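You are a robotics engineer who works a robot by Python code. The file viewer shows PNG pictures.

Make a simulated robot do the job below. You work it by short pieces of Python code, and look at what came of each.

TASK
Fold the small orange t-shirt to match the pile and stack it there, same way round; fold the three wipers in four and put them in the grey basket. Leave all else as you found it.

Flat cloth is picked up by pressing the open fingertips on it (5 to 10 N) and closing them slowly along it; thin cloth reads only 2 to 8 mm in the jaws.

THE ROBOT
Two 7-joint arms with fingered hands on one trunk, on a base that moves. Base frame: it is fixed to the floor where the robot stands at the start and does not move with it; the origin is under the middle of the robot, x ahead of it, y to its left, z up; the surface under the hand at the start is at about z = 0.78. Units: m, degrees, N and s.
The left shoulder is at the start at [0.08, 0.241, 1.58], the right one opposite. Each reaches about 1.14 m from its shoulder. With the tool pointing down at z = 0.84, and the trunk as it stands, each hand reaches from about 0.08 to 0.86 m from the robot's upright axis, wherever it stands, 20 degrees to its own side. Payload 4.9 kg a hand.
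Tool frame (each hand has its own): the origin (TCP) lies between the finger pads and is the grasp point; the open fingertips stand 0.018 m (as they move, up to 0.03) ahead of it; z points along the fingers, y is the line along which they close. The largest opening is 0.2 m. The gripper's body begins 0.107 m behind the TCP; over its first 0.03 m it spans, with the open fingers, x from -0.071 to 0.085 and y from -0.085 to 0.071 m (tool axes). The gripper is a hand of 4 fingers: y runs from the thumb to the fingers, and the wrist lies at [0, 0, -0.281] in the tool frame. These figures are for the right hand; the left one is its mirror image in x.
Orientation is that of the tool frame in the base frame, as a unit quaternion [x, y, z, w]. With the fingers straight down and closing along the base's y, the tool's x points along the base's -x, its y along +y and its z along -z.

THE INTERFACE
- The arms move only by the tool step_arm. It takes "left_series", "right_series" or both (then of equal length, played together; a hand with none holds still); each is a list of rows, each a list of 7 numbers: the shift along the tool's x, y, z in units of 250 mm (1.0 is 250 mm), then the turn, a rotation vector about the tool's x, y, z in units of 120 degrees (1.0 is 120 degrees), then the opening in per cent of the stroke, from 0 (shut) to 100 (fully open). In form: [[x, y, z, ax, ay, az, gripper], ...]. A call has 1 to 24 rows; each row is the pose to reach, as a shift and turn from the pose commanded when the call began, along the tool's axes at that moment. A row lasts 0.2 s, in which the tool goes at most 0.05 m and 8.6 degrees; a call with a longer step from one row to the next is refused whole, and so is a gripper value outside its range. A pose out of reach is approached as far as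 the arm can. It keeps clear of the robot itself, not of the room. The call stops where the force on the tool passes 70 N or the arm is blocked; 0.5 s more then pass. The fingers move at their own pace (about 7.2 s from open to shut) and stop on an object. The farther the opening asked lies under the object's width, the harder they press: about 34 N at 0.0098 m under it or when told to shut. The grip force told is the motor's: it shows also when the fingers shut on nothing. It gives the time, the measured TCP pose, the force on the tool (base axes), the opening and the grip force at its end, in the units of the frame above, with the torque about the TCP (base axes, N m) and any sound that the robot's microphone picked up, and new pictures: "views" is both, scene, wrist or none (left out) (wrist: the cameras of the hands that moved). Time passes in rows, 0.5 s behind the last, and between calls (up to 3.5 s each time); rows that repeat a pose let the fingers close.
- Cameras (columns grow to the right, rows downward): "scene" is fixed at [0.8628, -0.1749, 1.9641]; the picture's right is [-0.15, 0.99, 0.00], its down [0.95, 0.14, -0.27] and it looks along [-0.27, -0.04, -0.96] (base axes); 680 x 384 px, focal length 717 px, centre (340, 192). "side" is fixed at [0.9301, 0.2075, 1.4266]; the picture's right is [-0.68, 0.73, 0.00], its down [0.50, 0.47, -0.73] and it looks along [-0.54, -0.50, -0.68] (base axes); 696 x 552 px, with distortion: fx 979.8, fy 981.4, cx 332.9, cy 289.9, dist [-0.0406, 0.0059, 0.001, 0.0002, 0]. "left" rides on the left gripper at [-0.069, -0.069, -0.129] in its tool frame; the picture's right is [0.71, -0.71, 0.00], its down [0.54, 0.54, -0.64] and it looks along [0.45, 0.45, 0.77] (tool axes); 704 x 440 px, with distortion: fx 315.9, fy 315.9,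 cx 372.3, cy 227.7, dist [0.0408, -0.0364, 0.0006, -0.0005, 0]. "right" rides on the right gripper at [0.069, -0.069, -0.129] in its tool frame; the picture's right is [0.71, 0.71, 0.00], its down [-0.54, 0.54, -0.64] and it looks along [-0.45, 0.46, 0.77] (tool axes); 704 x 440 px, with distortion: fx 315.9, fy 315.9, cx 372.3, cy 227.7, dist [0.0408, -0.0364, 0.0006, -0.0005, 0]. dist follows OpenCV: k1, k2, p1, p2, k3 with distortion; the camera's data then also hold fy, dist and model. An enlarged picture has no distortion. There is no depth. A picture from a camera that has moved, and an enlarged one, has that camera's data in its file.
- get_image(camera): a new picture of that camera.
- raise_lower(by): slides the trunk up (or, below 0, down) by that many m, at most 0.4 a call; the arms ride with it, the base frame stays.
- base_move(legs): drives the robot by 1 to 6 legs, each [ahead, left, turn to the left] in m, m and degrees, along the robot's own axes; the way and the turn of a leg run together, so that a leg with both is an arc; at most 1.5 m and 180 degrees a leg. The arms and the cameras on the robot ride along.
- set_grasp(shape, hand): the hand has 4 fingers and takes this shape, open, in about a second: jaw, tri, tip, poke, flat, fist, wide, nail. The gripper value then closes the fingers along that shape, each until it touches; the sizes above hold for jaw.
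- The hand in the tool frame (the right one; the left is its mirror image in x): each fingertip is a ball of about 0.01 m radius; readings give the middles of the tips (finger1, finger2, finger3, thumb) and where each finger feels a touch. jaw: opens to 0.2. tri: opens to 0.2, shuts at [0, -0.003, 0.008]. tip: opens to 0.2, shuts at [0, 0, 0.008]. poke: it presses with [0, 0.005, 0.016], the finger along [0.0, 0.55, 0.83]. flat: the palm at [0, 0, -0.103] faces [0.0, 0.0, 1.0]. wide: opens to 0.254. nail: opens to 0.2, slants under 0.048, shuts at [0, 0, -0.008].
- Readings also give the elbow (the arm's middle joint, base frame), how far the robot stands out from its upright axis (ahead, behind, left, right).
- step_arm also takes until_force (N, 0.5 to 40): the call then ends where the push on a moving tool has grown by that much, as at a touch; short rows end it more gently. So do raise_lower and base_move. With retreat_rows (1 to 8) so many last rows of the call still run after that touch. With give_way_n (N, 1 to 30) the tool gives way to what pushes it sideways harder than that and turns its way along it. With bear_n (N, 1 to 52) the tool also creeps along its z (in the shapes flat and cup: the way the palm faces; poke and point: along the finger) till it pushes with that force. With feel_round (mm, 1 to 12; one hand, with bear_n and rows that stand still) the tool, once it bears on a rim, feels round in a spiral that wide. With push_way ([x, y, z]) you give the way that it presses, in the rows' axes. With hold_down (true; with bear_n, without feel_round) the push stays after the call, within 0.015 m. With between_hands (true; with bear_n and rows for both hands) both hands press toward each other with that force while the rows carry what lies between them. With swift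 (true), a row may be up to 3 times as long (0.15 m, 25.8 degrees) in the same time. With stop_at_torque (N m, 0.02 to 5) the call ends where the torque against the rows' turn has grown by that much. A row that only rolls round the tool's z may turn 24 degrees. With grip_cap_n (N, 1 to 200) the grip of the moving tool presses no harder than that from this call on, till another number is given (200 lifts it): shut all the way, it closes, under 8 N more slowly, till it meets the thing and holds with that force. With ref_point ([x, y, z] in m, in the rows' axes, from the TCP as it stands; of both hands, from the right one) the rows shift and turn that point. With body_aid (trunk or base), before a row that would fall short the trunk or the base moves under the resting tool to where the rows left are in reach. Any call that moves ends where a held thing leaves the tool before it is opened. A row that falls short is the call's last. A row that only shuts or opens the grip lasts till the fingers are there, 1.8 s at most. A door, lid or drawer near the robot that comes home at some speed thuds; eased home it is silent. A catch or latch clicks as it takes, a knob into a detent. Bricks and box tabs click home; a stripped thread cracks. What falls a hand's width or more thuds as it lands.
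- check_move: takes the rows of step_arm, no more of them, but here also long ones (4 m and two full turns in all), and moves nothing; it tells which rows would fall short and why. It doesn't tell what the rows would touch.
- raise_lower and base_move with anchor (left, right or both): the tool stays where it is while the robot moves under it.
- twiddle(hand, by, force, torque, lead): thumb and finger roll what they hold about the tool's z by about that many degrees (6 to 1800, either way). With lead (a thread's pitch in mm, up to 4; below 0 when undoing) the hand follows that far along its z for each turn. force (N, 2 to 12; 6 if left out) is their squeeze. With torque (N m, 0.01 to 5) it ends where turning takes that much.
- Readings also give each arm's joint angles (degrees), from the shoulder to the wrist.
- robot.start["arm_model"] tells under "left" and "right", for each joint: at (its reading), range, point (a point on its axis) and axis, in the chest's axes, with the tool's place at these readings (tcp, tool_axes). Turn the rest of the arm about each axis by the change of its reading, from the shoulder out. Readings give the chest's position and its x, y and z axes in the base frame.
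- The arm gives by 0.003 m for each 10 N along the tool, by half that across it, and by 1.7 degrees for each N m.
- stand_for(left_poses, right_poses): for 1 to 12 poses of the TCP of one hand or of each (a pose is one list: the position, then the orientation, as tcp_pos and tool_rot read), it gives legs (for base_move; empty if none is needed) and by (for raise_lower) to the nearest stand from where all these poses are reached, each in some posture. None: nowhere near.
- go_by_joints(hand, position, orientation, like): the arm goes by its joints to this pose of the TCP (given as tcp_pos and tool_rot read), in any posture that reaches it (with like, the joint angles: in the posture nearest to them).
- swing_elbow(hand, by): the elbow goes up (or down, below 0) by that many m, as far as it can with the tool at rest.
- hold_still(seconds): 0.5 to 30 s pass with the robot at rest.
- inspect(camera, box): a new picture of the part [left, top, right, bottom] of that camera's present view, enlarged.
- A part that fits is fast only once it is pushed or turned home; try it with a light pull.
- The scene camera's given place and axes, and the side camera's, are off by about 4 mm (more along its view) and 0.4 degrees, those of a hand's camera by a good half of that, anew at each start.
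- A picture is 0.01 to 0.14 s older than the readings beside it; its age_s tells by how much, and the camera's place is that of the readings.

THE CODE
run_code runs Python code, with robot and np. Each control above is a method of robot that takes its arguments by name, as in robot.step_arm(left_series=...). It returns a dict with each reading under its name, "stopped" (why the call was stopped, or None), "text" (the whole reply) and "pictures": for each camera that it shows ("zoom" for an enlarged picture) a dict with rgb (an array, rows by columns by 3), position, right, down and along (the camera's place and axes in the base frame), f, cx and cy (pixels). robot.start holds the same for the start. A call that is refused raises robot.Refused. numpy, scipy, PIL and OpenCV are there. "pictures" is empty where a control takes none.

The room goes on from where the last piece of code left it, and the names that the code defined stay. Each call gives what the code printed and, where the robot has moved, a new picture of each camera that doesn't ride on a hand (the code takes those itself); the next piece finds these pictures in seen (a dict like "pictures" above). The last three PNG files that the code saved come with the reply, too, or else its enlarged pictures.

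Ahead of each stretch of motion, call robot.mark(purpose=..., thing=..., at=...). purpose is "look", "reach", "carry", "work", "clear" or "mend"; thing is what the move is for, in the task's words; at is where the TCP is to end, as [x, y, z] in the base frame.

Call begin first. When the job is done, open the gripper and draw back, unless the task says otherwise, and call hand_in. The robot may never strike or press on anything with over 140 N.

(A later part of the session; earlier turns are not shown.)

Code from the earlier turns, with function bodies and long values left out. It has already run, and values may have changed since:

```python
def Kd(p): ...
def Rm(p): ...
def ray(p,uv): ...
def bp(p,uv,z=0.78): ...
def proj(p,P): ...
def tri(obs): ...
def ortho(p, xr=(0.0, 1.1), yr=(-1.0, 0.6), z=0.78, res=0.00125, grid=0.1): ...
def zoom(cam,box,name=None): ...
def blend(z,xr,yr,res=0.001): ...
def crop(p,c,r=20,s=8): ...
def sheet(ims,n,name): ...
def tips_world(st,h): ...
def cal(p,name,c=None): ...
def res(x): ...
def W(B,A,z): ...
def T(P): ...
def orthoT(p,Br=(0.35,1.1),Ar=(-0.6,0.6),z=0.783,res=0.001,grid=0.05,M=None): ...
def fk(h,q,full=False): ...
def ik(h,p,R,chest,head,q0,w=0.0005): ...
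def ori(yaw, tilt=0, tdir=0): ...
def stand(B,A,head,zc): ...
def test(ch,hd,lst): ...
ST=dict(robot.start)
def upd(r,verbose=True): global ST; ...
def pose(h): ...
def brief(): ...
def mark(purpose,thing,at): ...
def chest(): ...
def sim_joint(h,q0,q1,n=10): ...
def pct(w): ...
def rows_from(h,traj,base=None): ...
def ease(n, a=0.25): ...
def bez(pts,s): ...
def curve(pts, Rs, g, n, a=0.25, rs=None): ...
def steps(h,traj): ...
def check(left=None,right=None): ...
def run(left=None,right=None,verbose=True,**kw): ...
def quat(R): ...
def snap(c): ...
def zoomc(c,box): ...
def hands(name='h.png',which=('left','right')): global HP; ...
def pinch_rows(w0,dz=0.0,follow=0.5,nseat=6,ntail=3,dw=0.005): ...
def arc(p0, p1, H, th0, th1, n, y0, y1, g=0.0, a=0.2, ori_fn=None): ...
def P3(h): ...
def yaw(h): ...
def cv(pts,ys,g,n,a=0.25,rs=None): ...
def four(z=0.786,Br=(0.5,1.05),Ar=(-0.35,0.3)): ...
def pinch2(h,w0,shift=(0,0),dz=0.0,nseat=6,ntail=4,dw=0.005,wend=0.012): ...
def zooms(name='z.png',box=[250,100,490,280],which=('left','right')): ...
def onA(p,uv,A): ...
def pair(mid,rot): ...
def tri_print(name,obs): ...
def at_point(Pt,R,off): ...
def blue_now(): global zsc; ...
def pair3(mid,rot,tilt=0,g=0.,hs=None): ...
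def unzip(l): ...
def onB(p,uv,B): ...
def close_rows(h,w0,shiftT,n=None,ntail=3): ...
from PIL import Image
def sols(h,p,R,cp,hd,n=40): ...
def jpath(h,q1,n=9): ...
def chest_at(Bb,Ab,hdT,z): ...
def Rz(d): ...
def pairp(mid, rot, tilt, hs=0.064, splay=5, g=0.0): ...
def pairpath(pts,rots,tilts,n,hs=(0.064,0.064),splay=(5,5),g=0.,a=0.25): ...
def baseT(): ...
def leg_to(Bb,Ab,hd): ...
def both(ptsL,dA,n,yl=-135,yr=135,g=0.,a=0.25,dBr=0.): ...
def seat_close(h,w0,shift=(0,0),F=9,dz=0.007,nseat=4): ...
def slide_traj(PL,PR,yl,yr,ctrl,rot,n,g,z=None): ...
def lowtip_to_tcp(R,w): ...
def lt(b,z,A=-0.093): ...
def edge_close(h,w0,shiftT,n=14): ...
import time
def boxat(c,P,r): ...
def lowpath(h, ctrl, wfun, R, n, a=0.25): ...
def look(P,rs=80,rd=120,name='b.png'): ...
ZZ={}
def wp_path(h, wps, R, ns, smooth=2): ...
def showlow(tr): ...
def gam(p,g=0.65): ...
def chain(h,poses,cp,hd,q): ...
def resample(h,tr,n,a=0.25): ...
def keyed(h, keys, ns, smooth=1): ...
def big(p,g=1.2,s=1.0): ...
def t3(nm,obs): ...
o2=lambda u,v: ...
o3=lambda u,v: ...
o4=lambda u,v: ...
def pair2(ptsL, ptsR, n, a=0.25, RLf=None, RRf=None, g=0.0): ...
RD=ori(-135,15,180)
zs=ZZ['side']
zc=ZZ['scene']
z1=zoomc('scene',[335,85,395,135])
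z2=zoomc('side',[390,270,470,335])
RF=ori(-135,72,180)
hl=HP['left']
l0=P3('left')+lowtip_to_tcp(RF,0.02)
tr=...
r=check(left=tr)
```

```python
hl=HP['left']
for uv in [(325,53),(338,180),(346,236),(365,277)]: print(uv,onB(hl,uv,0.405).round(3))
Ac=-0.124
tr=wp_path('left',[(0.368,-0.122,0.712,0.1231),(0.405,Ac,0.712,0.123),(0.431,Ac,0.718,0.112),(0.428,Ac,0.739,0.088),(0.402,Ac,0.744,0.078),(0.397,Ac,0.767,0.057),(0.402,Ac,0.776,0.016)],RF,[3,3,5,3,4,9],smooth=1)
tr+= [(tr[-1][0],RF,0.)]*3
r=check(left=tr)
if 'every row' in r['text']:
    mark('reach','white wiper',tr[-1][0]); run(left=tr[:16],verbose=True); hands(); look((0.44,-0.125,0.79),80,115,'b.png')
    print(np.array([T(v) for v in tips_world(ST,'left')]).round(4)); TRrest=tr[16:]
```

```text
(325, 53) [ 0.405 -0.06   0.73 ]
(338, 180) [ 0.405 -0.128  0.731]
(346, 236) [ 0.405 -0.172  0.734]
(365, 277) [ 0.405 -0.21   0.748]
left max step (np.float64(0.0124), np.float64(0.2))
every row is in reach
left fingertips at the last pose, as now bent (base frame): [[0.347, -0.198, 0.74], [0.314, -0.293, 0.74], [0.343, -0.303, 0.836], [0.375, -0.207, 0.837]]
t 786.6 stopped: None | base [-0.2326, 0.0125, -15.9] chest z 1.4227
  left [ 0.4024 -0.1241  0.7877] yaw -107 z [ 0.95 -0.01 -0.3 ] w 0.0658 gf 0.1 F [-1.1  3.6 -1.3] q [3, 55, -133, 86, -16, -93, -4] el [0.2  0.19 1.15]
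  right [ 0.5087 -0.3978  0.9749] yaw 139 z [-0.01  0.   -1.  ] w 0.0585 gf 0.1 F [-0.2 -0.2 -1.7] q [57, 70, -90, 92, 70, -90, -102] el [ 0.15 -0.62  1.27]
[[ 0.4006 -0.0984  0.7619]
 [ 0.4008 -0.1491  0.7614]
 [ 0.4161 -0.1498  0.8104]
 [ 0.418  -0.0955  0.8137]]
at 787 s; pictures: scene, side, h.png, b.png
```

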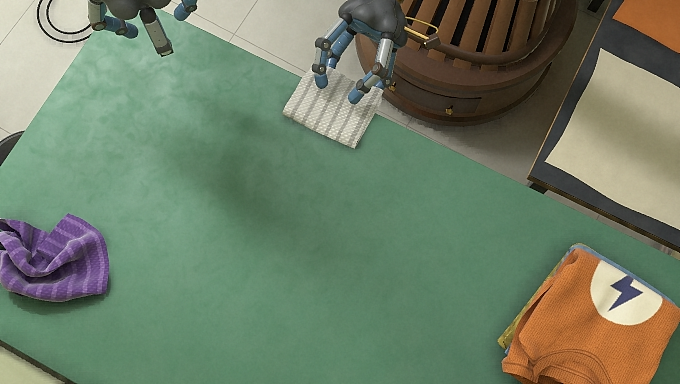

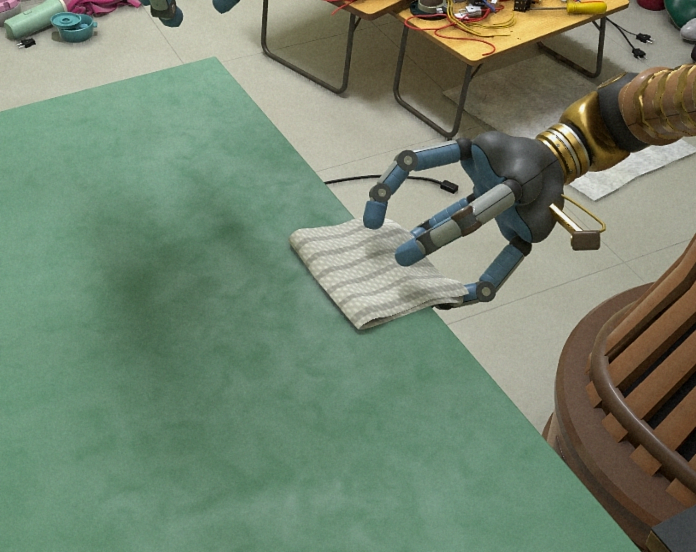

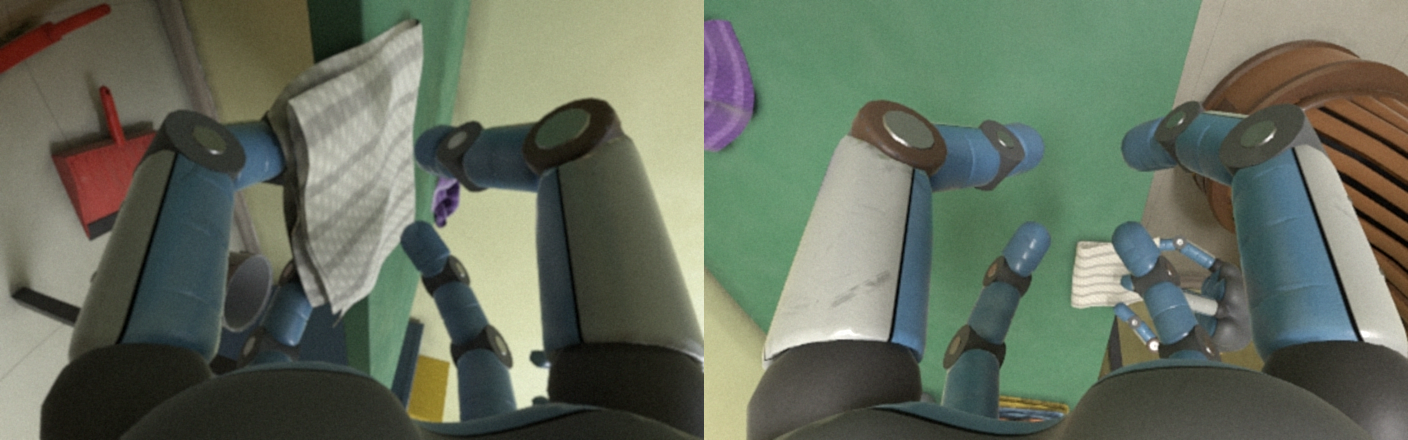

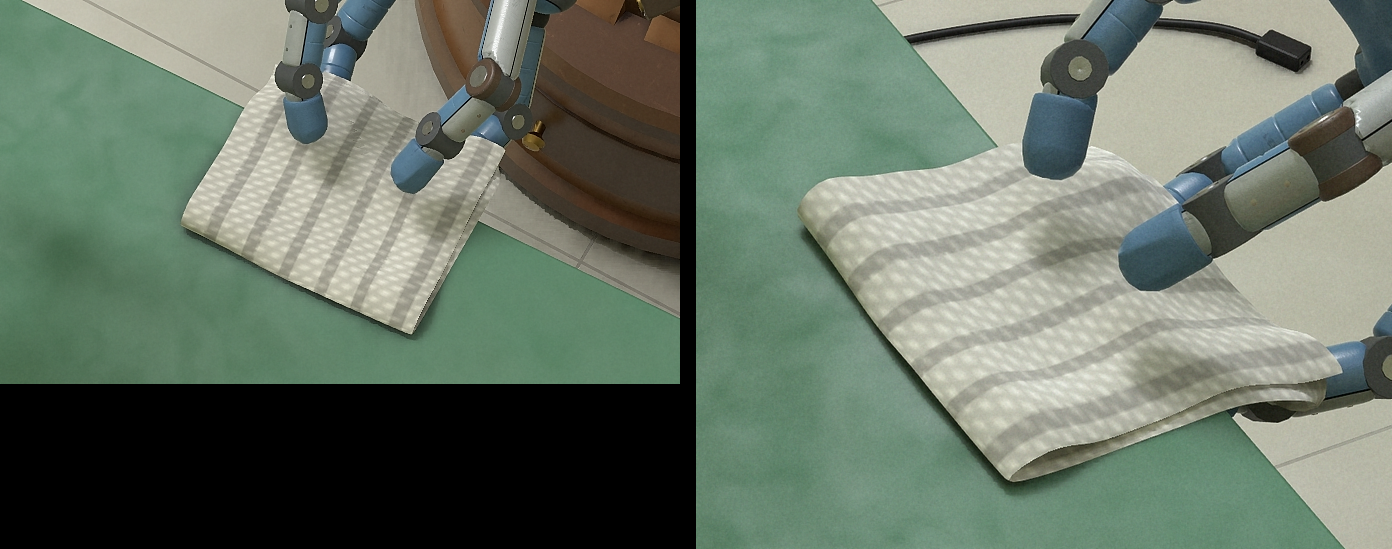

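```python
run(left=TRrest); hands(); look((0.44,-0.125,0.79),80,115,'b.png')
print(np.array([T(v) for v in tips_world(ST,'left')]).round(4))
sheet([orthoT(ZZ['scene'],(0.34,0.54),(-0.23,-0.01),0.79,0.0004,0.02)],1,'o.png')
```

```text
t 792.5 stopped: None | base [-0.2326, 0.0125, -15.9] chest z 1.4227
  left [ 0.398  -0.1241  0.7907] yaw -107 z [ 0.95  0.   -0.31] w 0.0191 gf 24.0 F [-0.6  3.1  0.4] q [3, 55, -133, 87, -16, -94, -5] el [0.2  0.19 1.15]
  right [ 0.5086 -0.3978  0.975 ] yaw 139 z [-0.01  0.   -1.  ] w 0.0585 gf 0.1 F [-0.1 -0.3 -1.7] q [57, 70, -90, 92, 70, -90, -102] el [ 0.15 -0.62  1.27]
[[ 0.3982 -0.1165  0.78  ]
 [ 0.3979 -0.1303  0.7817]
 [ 0.4047 -0.1296  0.7989]
 [ 0.4058 -0.1158  0.7969]]
at 793 s; pictures: scene, side, h.png, b.png, o.png
```

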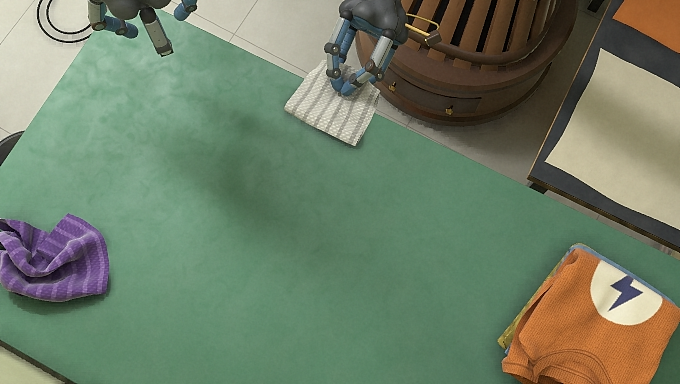

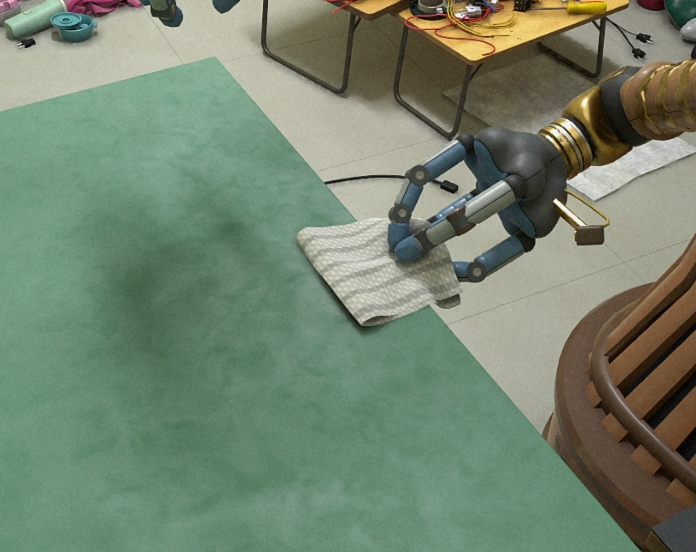

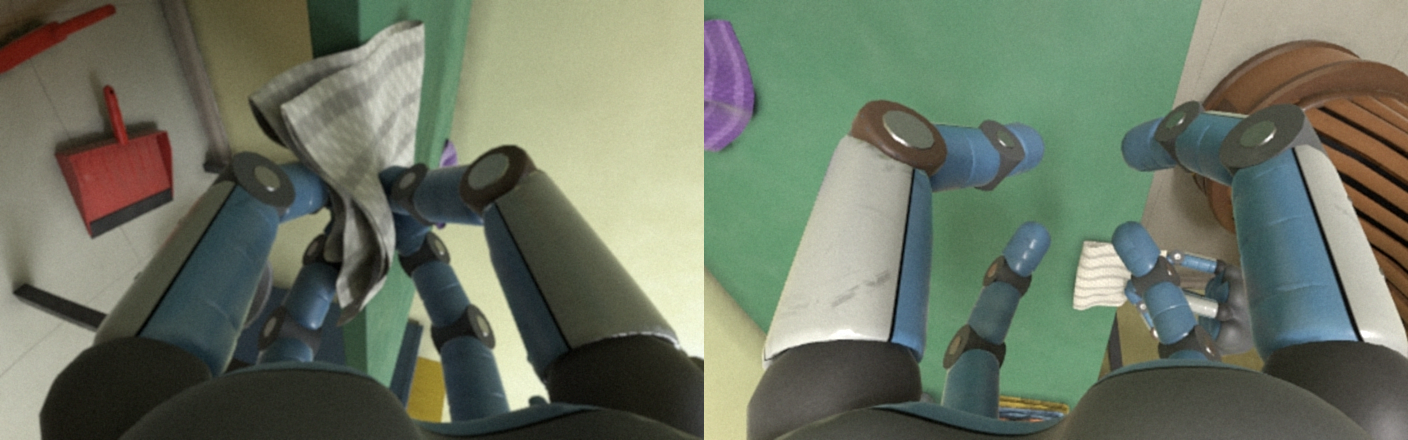

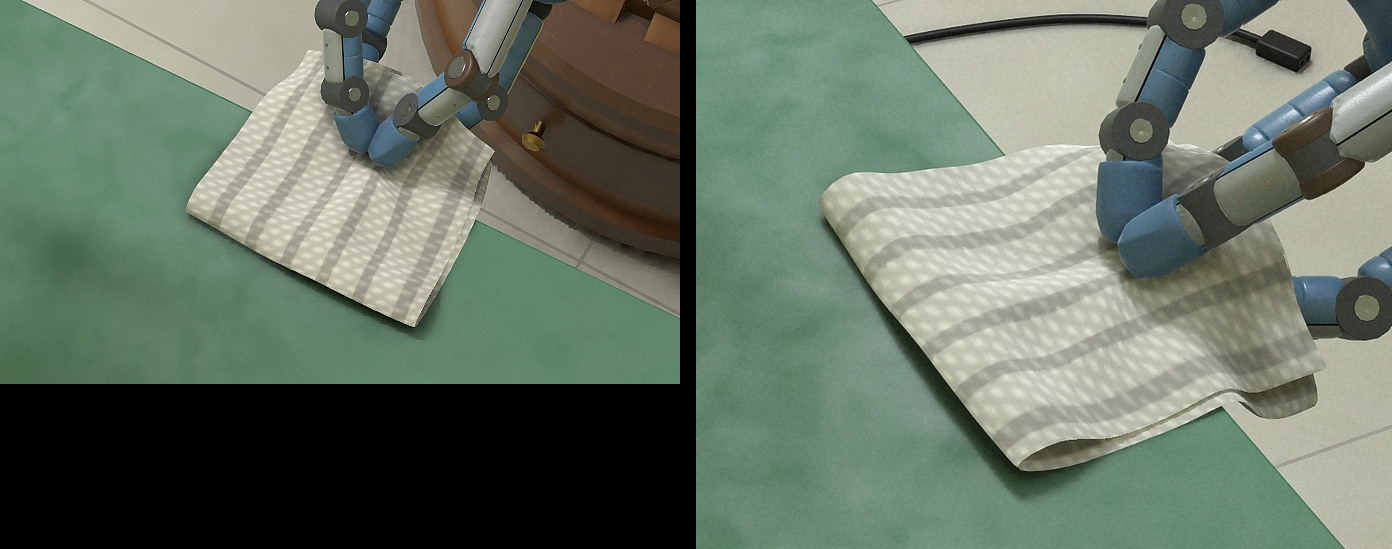

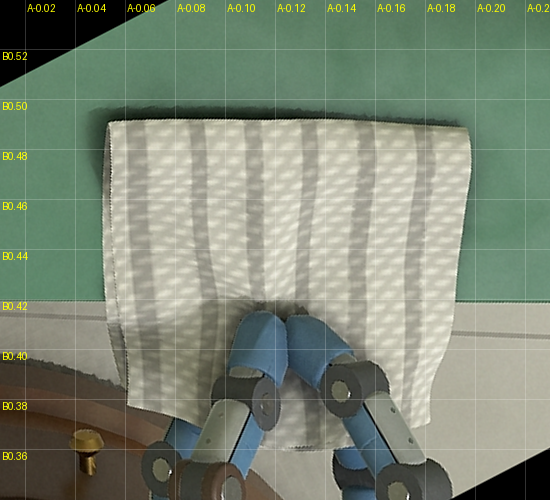

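```python
P=P3('left'); RB=ori(-130,20,185)
tr=cv([P,(0.41,-0.124,0.92),(0.52,-0.02,1.03),(0.605,0.436,1.01)],[pose('left')[1],ori(-135,55,180),ori(-133,35,182),RB],0.,22,rs=[0,0.25,0.6,1])
r=check(left=tr)
if 'every row' in r['text']:
    mark('carry','white wiper',tr[-1][0]); run(left=tr)
    z1=zoomc('scene',[570,220,680,384]); z4=zoomc('left',[230,0,480,340])
    sheet([big(z1,0.9),big(z4,0.8)],2,'a.png')
    if not ST['stopped'] and ST['left_gripper_force']>8:
        mark('carry','white wiper',W(0.927,0.436,1.01)); upd(robot.base_move(legs=[leg_to(0.10,-0.066,3.0)])); print(baseT()); hands()
        HB7=HP['left']; sheet([orthoT(HB7,(0.72,1.08),(0.28,0.56),0.79,0.0006,0.05)],1,'o.png')
```

```text
left max step (np.float64(0.0389), np.float64(3.7))
every row is in reach
left fingertips at the last pose, as now bent (base frame): [[0.707, 0.225, 1.001], [0.705, 0.211, 1.002], [0.722, 0.208, 1.009], [0.725, 0.222, 1.006]]
t 798.0 stopped: None | base [-0.2326, 0.0125, -15.9] chest z 1.4225
  left [0.6041 0.4366 1.0079] yaw -128 z [ 0.34  0.03 -0.94] w 0.0191 gf 24.6 F [-1.2  1.5 -1.1] q [50, 98, -122, 80, 94, -43, -102] el [0.14 0.51 1.47]
  right [ 0.5086 -0.3965  0.9754] yaw 139 z [-0.01  0.   -1.  ] w 0.0585 gf 0.1 F [-1.4 -0.7 -0.9] q [57, 70, -90, 92, 70, -90, -102] el [ 0.15 -0.62  1.27]
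t 801.3 stopped: None | base [0.0814, -0.0981, -16.2] chest z 1.4226
  left [0.9302 0.4375 1.009 ] yaw -128 z [ 0.35  0.03 -0.94] w 0.0191 gf 25.0 F [ 0.5  1.2 -3.1] q [50, 98, -122, 80, 93, -43, -102] el [0.47 0.52 1.47]
  right [ 0.8363 -0.3962  0.9763] yaw 140 z [-0.  0. -1.] w 0.0585 gf 0.1 F [-0.2 -0.3 -0.8] q [57, 70, -90, 92, 70, -90, -102] el [ 0.48 -0.62  1.27]
[ 0.10890345 -0.06625412  2.8       ]
at 802 s; pictures: scene, side, a.png, h.png, o.png
```

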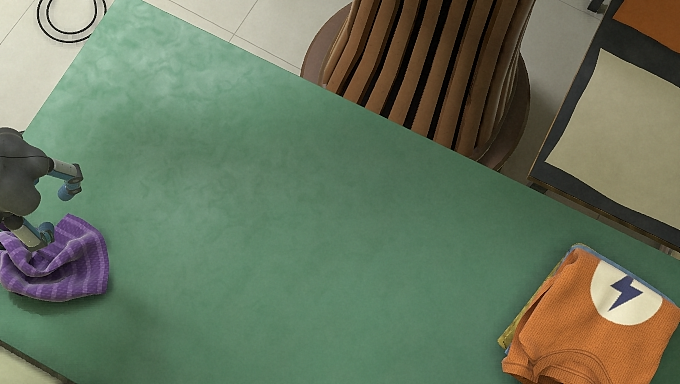

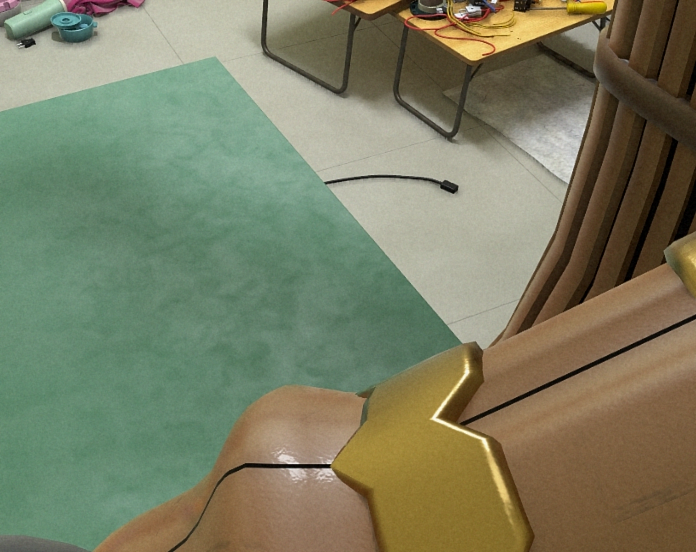

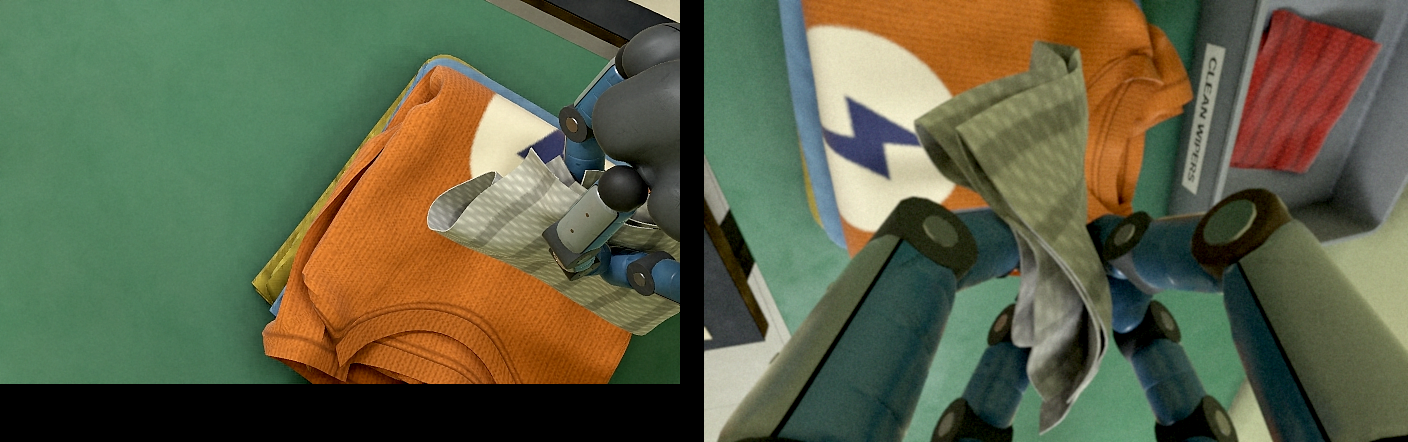

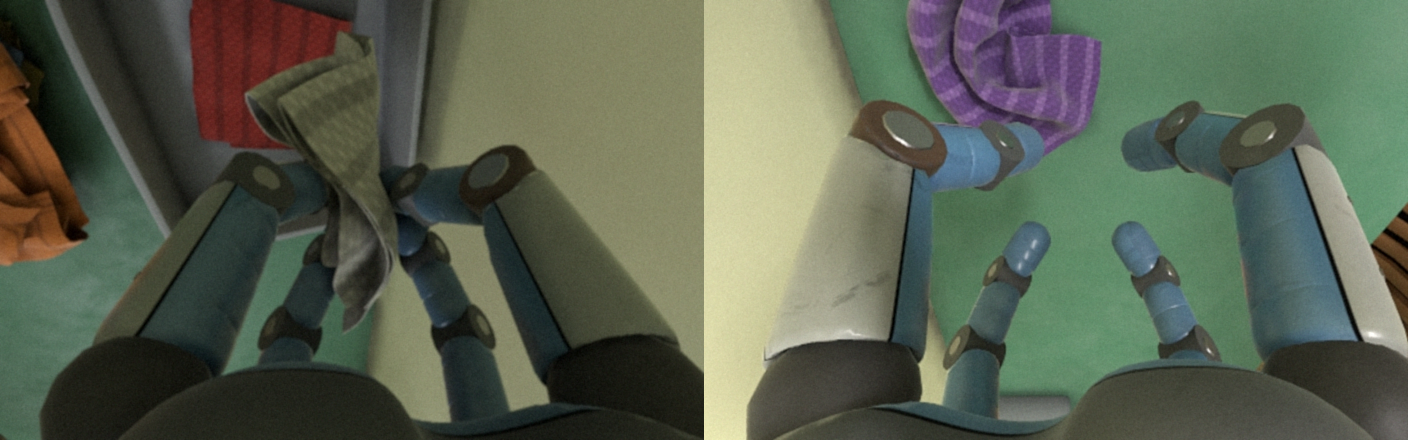

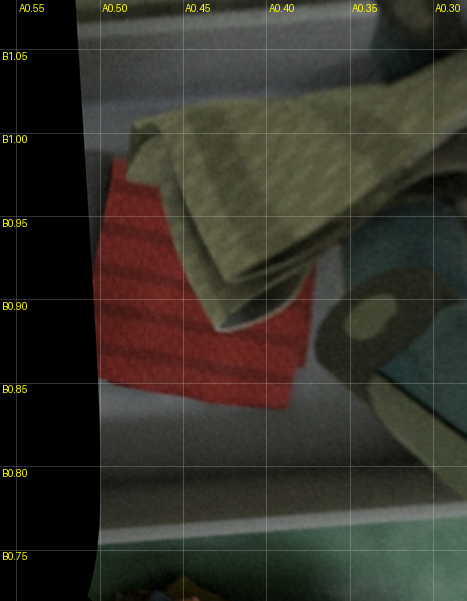

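```python
P=P3('left')
t1=cv([P,(0.95,0.436,0.97),(0.978,0.436,0.92),(0.968,0.435,0.882)],[pose('left')[1],RB],0.,7,a=0.0)
t2=cv([(0.968,0.435,0.882),(0.948,0.434,0.864),(0.916,0.433,0.85),(0.908,0.432,0.823)],[RB,RB],0.,9,a=0.0)
tr=resample('left',t1+t2,17)
r=check(left=tr)
if 'every row' in r['text']:
    mark('carry','white wiper',tr[-1][0]); run(left=tr); hands(which=('left',)); HB8=HP['left']
    gam(HB8,0.6).resize((1408,880),Image.BICUBIC).save('a.png')
```

```text
left max step (np.float64(0.0221), np.float64(0.1))
every row is in reach
left fingertips at the last pose, as now bent (base frame): [[0.994, 0.121, 0.815], [0.991, 0.107, 0.816], [1.009, 0.105, 0.823], [1.011, 0.119, 0.82]]
t 805.6 stopped: None | base [0.0816, -0.0982, -16.2] chest z 1.4234
  left [0.9087 0.4317 0.8219] yaw -128 z [ 0.34  0.03 -0.94] w 0.0191 gf 24.8 F [1.2 2.3 0.7] q [48, 81, -126, 69, 81, -36, -100] el [0.48 0.5  1.33]
  right [ 0.8375 -0.3961  0.9754] yaw 140 z [-0.01  0.   -1.  ] w 0.0585 gf 0.0 F [-0.2  0.3 -1. ] q [57, 70, -90, 92, 70, -90, -102] el [ 0.48 -0.62  1.27]
at 806 s; pictures: scene, side, h.png, a.png
```

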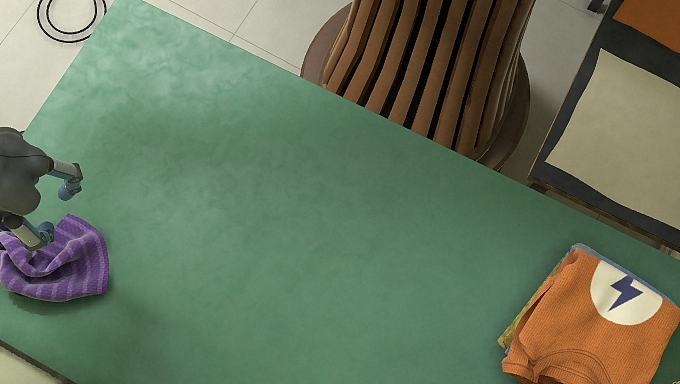

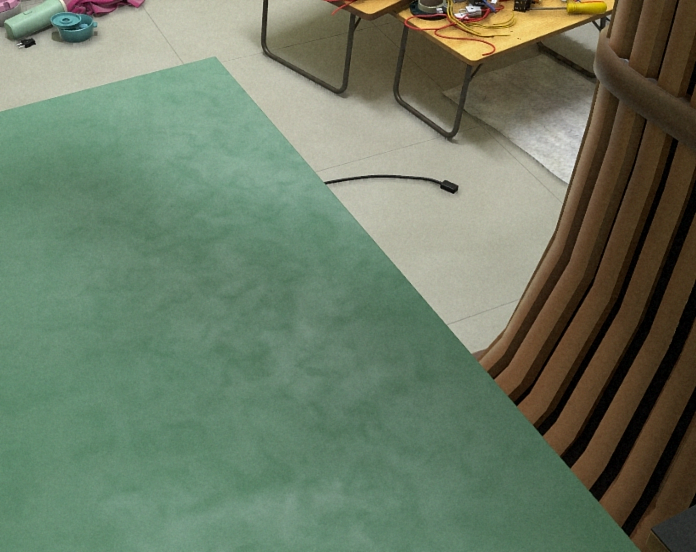

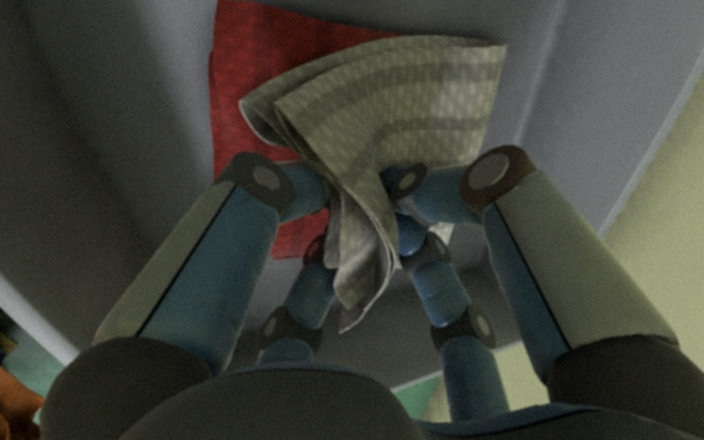

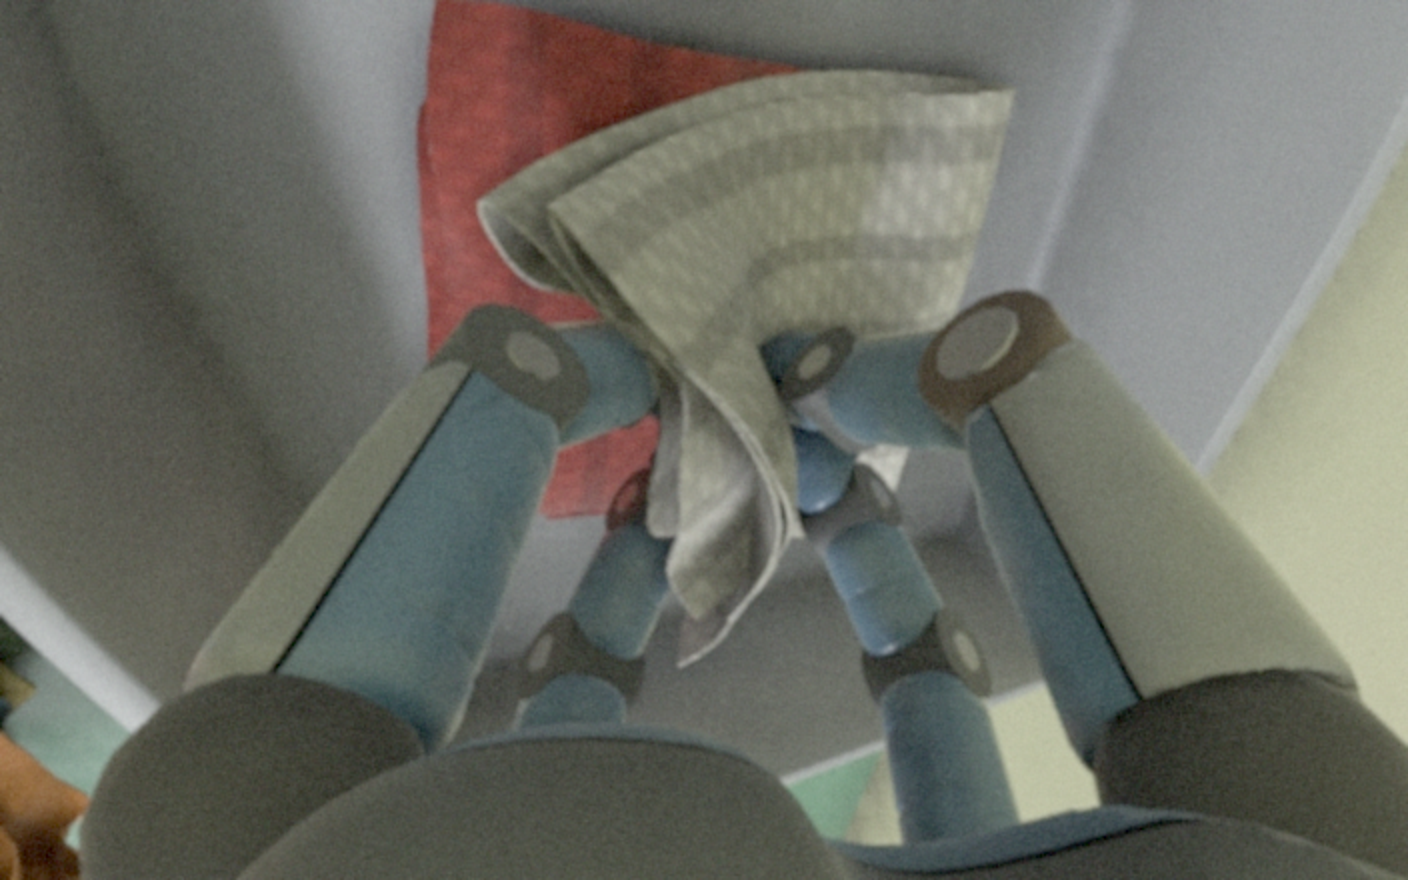

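```python
RV=ori(-130,0,185)
tr=keyed('left',[(0.903,0.432,0.822,ori(-130,15,185),0.042),(0.892,0.431,0.826,RV,0.095),(0.883,0.430,0.85,RV,0.10),(0.866,0.429,0.888,RV,0.10),(0.845,0.428,0.975,ori(-130,5,185),0.10)],[4,10,2,2,4])
r=check(left=tr)
if 'every row' in r['text']:
    mark('clear','white wiper',tr[-1][0]); run(left=tr); hands(); HB9=HP['left']
    sheet([orthoT(HB9,(0.74,1.08),(0.26,0.56),0.798,0.0005,0.05)],1,'o.png')
    z1=zoomc('scene',[0,190,140,320]); z3=zoomc('right',[180,0,430,170]); sheet([gam(z1,0.8),gam(z3,0.8)],2,'a.png')
```

```text
left max step (np.float64(0.0224), np.float64(1.7))
every row is in reach
left fingertips at the last pose, as now bent (base frame): [[0.931, 0.139, 0.97], [0.928, 0.125, 0.971], [0.947, 0.122, 0.973], [0.949, 0.136, 0.971]]
t 810.7 stopped: None | base [0.0815, -0.0982, -16.2] chest z 1.4227
  left [0.8447 0.4282 0.9747] yaw -130 z [ 0.08  0.01 -1.  ] w 0.0984 gf 0.0 F [-0.4  0.9 -1.7] q [52, 96, -119, 82, 98, -58, -106] el [0.46 0.53 1.44]
  right [ 0.838  -0.396   0.9752] yaw 140 z [-0.01  0.   -1.  ] w 0.0585 gf 0.2 F [-0.7 -0.1 -0.5] q [57, 70, -90, 92, 70, -90, -102] el [ 0.48 -0.62  1.27]
at 811 s; pictures: scene, side, h.png, o.png, a.png
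```

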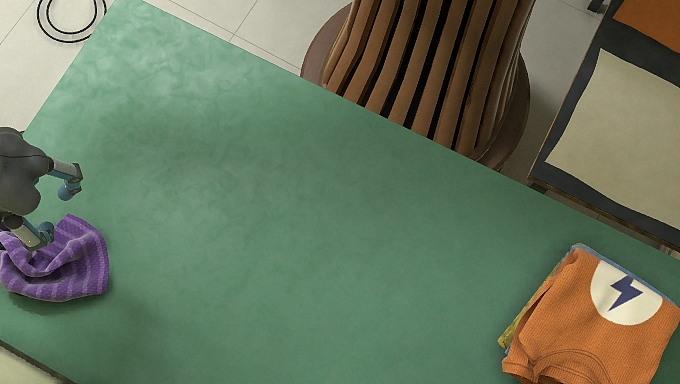

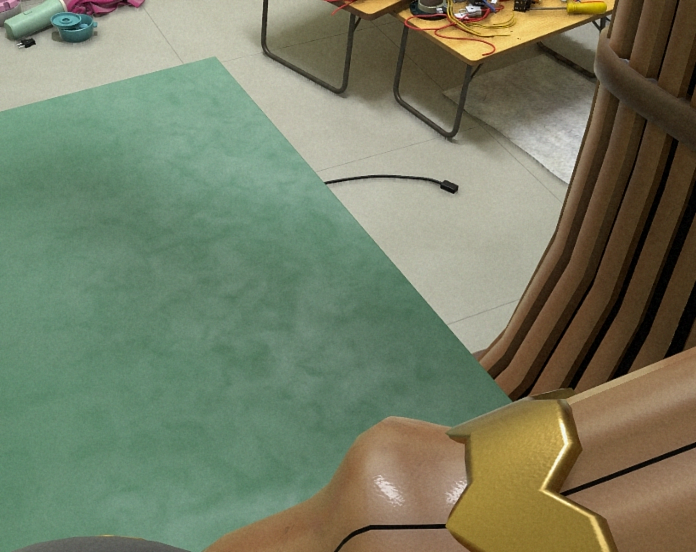

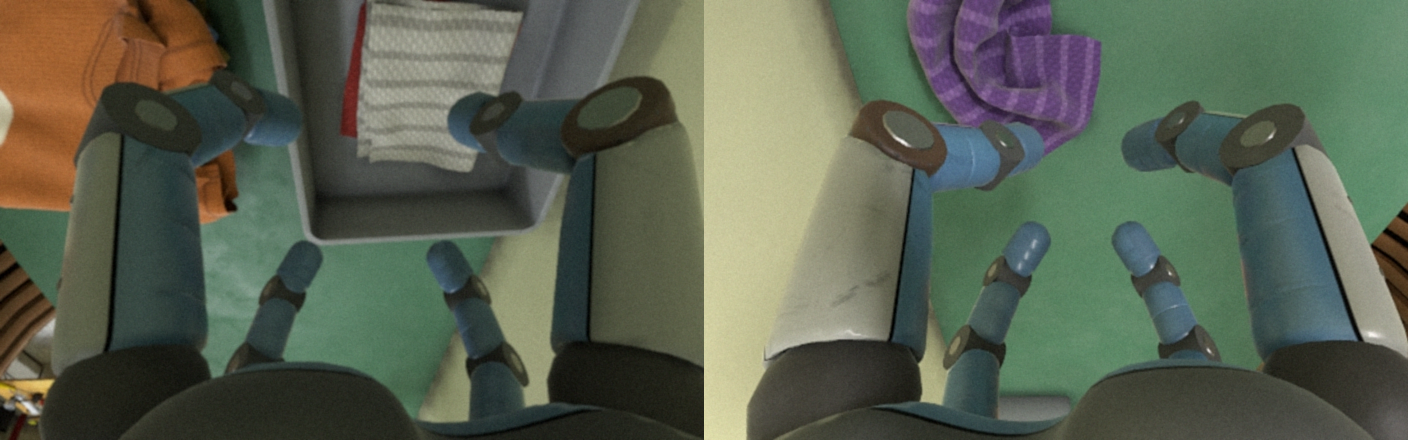

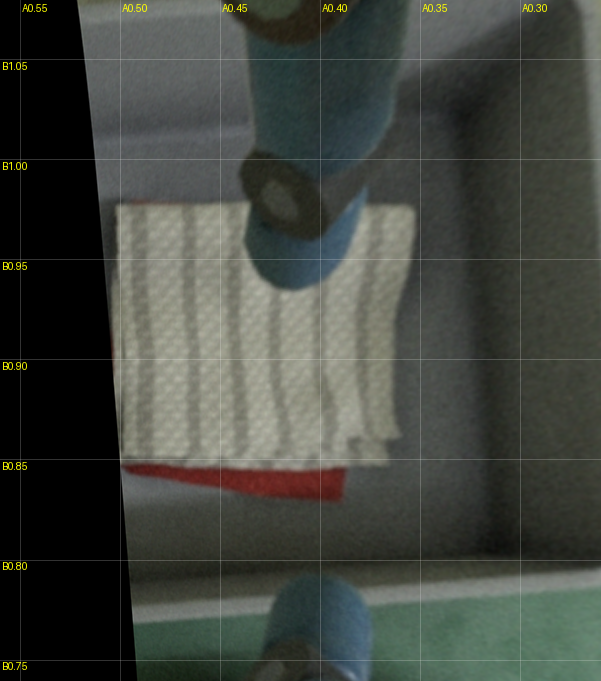

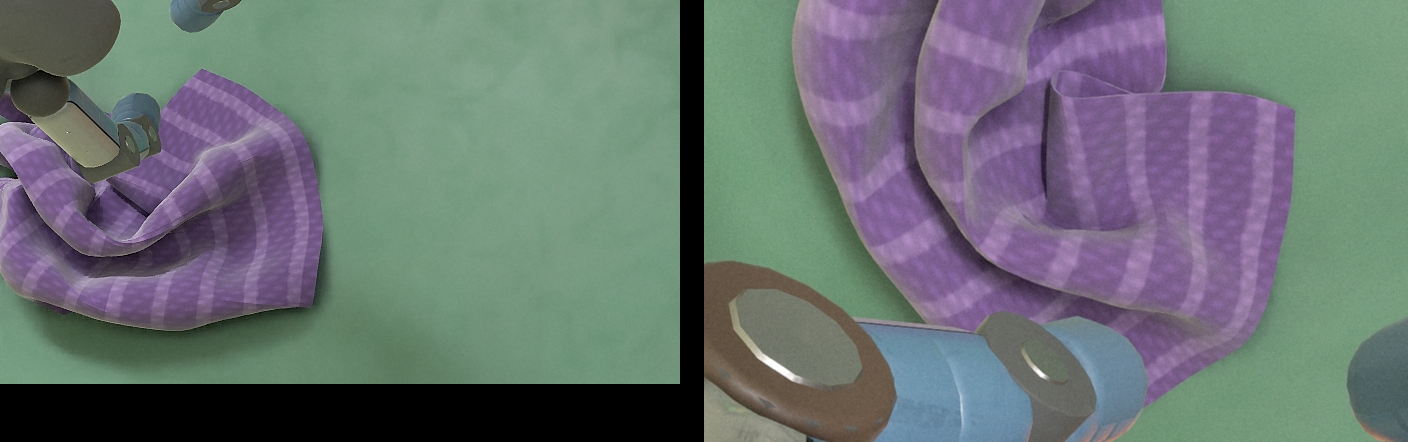

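```python
t3('P1',[(z1,(202,69)),(z3,(1295-704,110))])
sheet([orthoT(z1,(0.79,0.99),(-0.52,-0.28),0.783,0.0004,0.02),orthoT(HP['right'],(0.79,0.99),(-0.52,-0.28),0.783,0.0004,0.02)],2,'o.png')
print(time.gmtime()[3:5])
```

```text
P1 [ 0.821 -0.436  0.778] [[0.8, -1.5], [-2.8, -0.1]]
(4, 38)
at 811 s; pictures: o.png
```

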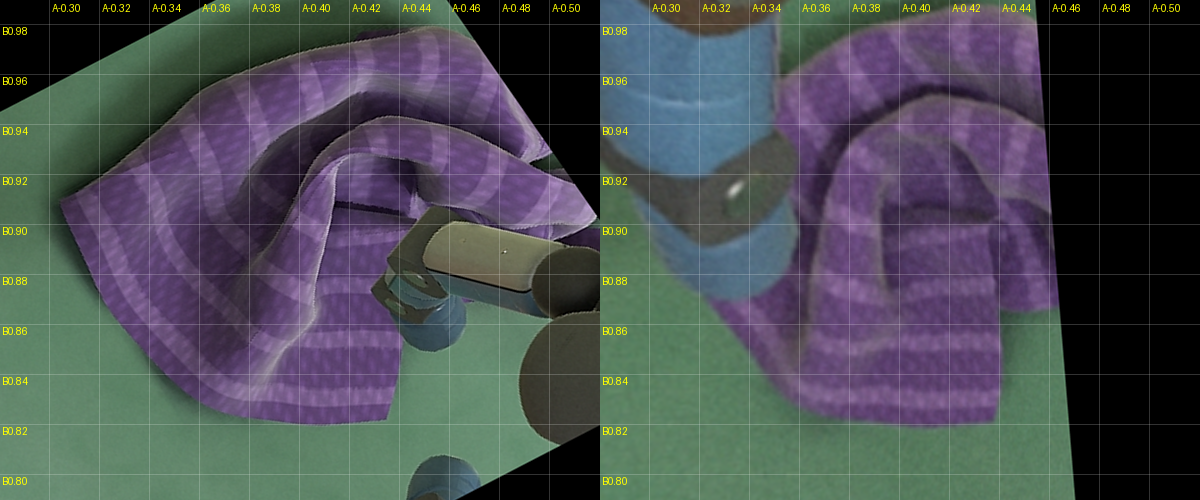

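```python
PR=P3('right'); PL=P3('left'); tgt=(0.853,-0.406,0.806)
trR=cv([PR,(0.85,-0.405,0.92),(0.853,-0.406,0.88),tgt],[pose('right')[1],ori(43),ori(43)],pct(0.051),18,rs=[0,0.75,1],a=0.15)
trL=cv([PL,(0.74,0.36,0.99),(0.60,0.24,0.96)],[pose('left')[1],ori(-135)],lambda s:pct(0.098-0.038*s),18)
r=check(left=trL,right=trR)
if 'every row' in r['text'] and steps('right',trR)[1]<8.6:
    mark('reach','purple wiper',trR[-1][0]); run(left=trL,right=trR); hands(); z3=zoomc('right',[230,60,520,300]); gam(z3,0.7).save('a.png')
```

```text
left max step (np.float64(0.021), np.float64(0.5))
right max step (np.float64(0.0106), np.float64(8.0))
every row is in reach
left fingertips at the last pose, as now bent (base frame): [[0.62, 0.083, 0.951], [0.593, 0.004, 0.951], [0.672, -0.022, 0.951], [0.699, 0.057, 0.951]]
right fingertips at the last pose, as now bent (base frame): [[0.658, -0.626, 0.798], [0.71, -0.646, 0.798], [0.69, -0.698, 0.798], [0.638, -0.678, 0.798]]
t 815.4 stopped: None | base [0.0816, -0.0982, -16.2] chest z 1.423
  left [0.6008 0.2387 0.9592] yaw -135 z [ 0. -0. -1.] w 0.0604 gf 0.1 F [-0.4  0.8  0.6] q [55, 101, -125, 127, 76, -55, -65] el [0.44 0.54 1.48]
  right [ 0.8528 -0.4066  0.8062] yaw 43 z [ 0.  0. -1.] w 0.0512 gf 0.1 F [-0.5 -0.5 -0.3] q [53, 52, -84, 75, 52, -85, -19] el [ 0.46 -0.55  1.15]
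at 815 s; pictures: scene, side, h.png, a.png
```

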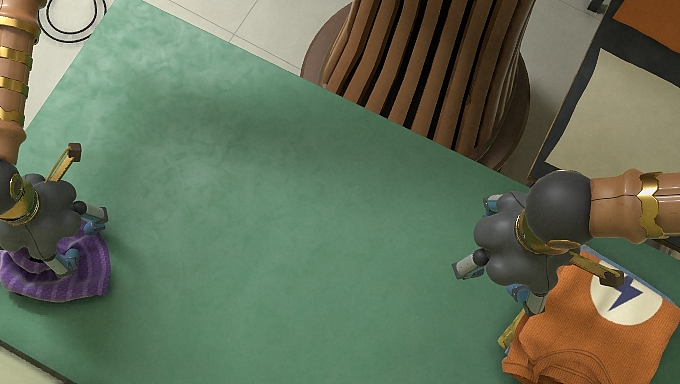

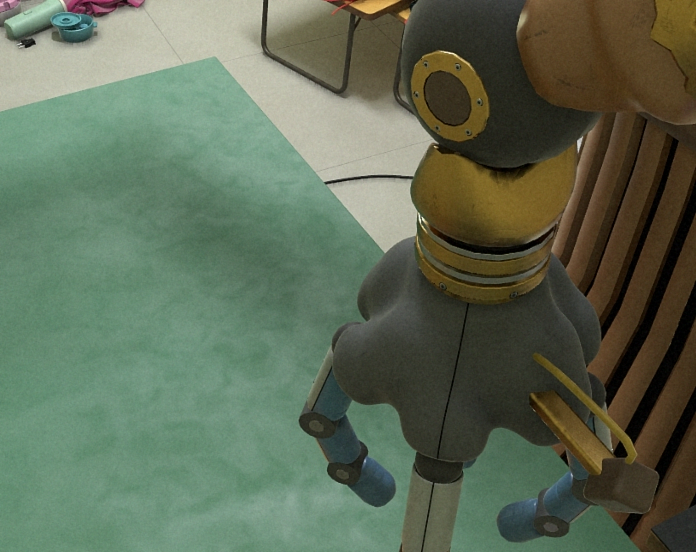

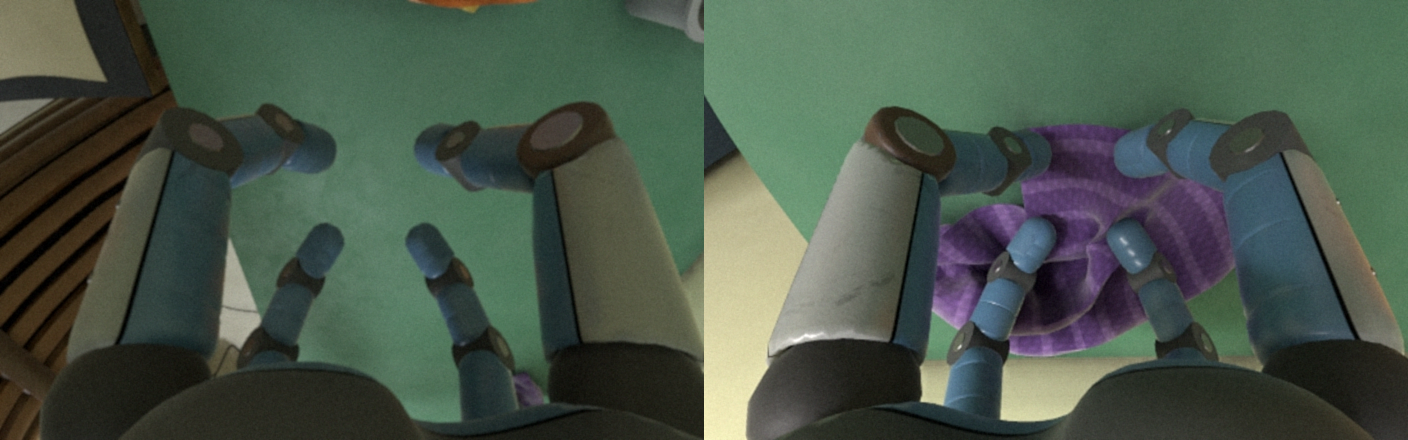

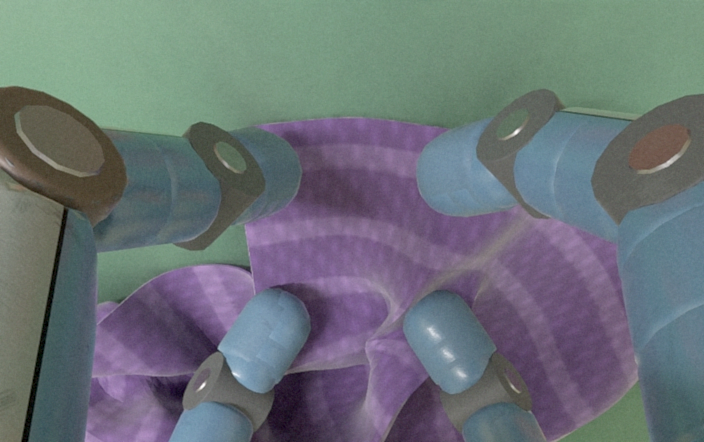

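```python
mark('reach','purple wiper',W(0.853,-0.406,0.795))
ok=seat_close('right',0.051,shift=(0,0),F=9)
hands(); z3=zoomc('right',[230,60,520,300]); gam(z3,0.7).save('a.png')
qL=np.array([20,80,-100,80,75,-75,-65.]); qR=np.array([30,70,-95,100,70,-85,80.])
for (Bb,Ab,hd,Ac) in [(-0.22,-0.066,-7,-0.06),(-0.22,-0.066,-14,-0.10),(-0.20,-0.10,-14,-0.12)]:
    cp,h2=chest_at(Bb,Ab,hd,1.42); print('base',Bb,Ab,hd,'strip',Ac)
    A0=Ac+0.065
    for o in chain('left',[((0.60,A0,1.05),ori(-135)),((0.60,A0-0.13,0.89),ori(-135)),((0.60,A0-0.03,0.805),ori(-135)),((0.36,Ac,0.85),ori(-135,40,180)),((0.36,Ac,0.76),RF),((0.44,Ac,0.76),RF),((0.58,Ac,0.83),RD)],cp,h2,qL): print('  L',o)
    for o in chain('right',[((0.41,A0,1.05),ori(-45)),((0.41,A0-0.13,0.89),ori(-45)),((0.41,A0-0.03,0.805),ori(-45))],cp,h2,qR): print('  R',o)
```

```text
seat [ 0.8535 -0.4068  0.7996] [-1.2, -1.0, 11.8]
None 0.0295 25.2
t 820.6 stopped: None | base [0.0816, -0.0982, -16.2] chest z 1.423
  left [0.6002 0.239  0.9597] yaw -135 z [ 0.01 -0.   -1.  ] w 0.0604 gf 0.0 F [-0.8  0.4  0.5] q [55, 101, -125, 127, 76, -55, -65] el [0.44 0.54 1.48]
  right [ 0.8532 -0.4074  0.7938] yaw 43 z [-0. -0. -1.] w 0.0295 gf 25.2 F [-2.8 -1.3  9. ] q [52, 51, -84, 73, 51, -84, -19] el [ 0.46 -0.54  1.15]
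base -0.22 -0.066 -7 strip -0.06
  L ([30, 85, -95, 75, 86, -84, -83], np.float64(0.0), np.float64(0.0), array([0.31, 0.3 , 1.38]))
  L ([11, 74, -98, 52, 82, -74, -84], np.float64(0.0), np.float64(0.0), array([0.32, 0.16, 1.29]))
  L ([19, 68, -102, 52, 79, -68, -90], np.float64(0.0), np.float64(0.0), array([0.3 , 0.21, 1.25]))
  L ([39, 60, -125, 118, 7, -88, -30], np.float64(0.0), np.float64(0.0), array([0.22, 0.34, 1.17]))
  L ([39, 42, -139, 94, -39, -91, -16], np.float64(0.0), np.float64(0.0), array([0.14, 0.29, 1.07]))
  L ([36, 44, -132, 88, -36, -83, -16], np.float64(0.0), np.float64(0.0), array([0.16, 0.28, 1.08]))
  L ([28, 58, -90, 75, 45, -74, -75], np.float64(0.0), np.float64(0.0), array([0.26, 0.26, 1.18]))
  R ([8, 75, -86, 90, 75, -94, 119], np.float64(0.0), np.float64(0.0), array([ 0.26, -0.38,  1.31]))
  R ([23, 66, -98, 92, 66, -83, 110], np.float64(0.0), np.float64(0.0), array([ 0.2 , -0.48,  1.24]))
  R ([8, 61, -98, 76, 63, -77, 111], np.float64(0.0), np.float64(0.0), array([ 0.22, -0.37,  1.2 ]))
base -0.22 -0.066 -14 strip -0.1
  L ([37, 85, -95, 80, 86, -84, -78], np.float64(0.0), np.float64(0.0), array([0.34, 0.29, 1.38]))
  L ([18, 74, -99, 58, 81, -74, -79], np.float64(0.0), np.float64(0.0), array([0.35, 0.14, 1.29]))
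  L ([27, 69, -103, 58, 78, -68, -84], np.float64(0.0), np.float64(0.0), array([0.33, 0.2 , 1.25]))
  L ([43, 57, -125, 119, 6, -92, -29], np.float64(0.0), np.float64(0.0), array([0.25, 0.3 , 1.16]))
  L ([41, 41, -138, 93, -38, -95, -15], np.float64(0.0), np.float64(0.0), array([0.17, 0.25, 1.06]))
  L ([39, 44, -132, 88, -35, -87, -15], np.float64(0.0), np.float64(0.0), array([0.19, 0.24, 1.08]))
  L ([34, 59, -94, 79, 46, -74, -69], np.float64(0.0), np.float64(0.0), array([0.29, 0.24, 1.19]))
  R ([4, 76, -86, 88, 76, -93, 114], np.float64(0.0), np.float64(0.0), array([ 0.23, -0.41,  1.32]))
  R ([18, 67, -98, 88, 67, -82, 104], np.float64(0.0), np.float64(0.0), array([ 0.17, -0.5 ,  1.24]))
  R ([3, 62, -97, 73, 64, -76, 106], np.float64(0.0), np.float64(0.0), array([ 0.19, -0.39,  1.2 ]))
base -0.2 -0.1 -14 strip -0.12
  L ([40, 85, -96, 85, 86, -84, -76], np.float64(0.0), np.float64(0.0), array([0.36, 0.28, 1.38]))
  L ([22, 74, -100, 65, 80, -74, -75], np.float64(0.0), np.float64(0.0), array([0.37, 0.14, 1.29]))
  L ([31, 69, -105, 65, 76, -68, -81], np.float64(0.0), np.float64(0.0), array([0.34, 0.2 , 1.25]))
  L ([45, 57, -128, 122, 4, -94, -27], np.float64(0.0), np.float64(0.0), array([0.27, 0.28, 1.16]))
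  L ([46, 39, -142, 95, -42, -95, -17], np.float64(0.0), np.float64(0.0), array([0.17, 0.23, 1.05]))
  L ([44, 42, -135, 91, -39, -87, -17], np.float64(0.0), np.float64(0.0), array([0.19, 0.23, 1.07]))
  L ([37, 58, -96, 84, 45, -76, -68], np.float64(0.0), np.float64(0.0), array([0.3 , 0.23, 1.18]))
  R ([3, 75, -86, 90, 76, -94, 117], np.float64(0.0), np.float64(0.0), array([ 0.25, -0.44,  1.31]))
  R ([18, 67, -98, 91, 67, -83, 108], np.float64(0.0), np.float64(0.0), array([ 0.19, -0.53,  1.24]))
  R ([3, 61, -98, 76, 63, -76, 109], np.float64(0.0), np.float64(0.0), array([ 0.2 , -0.43,  1.2 ]))
at 821 s; pictures: scene, side, h.png, a.png
```

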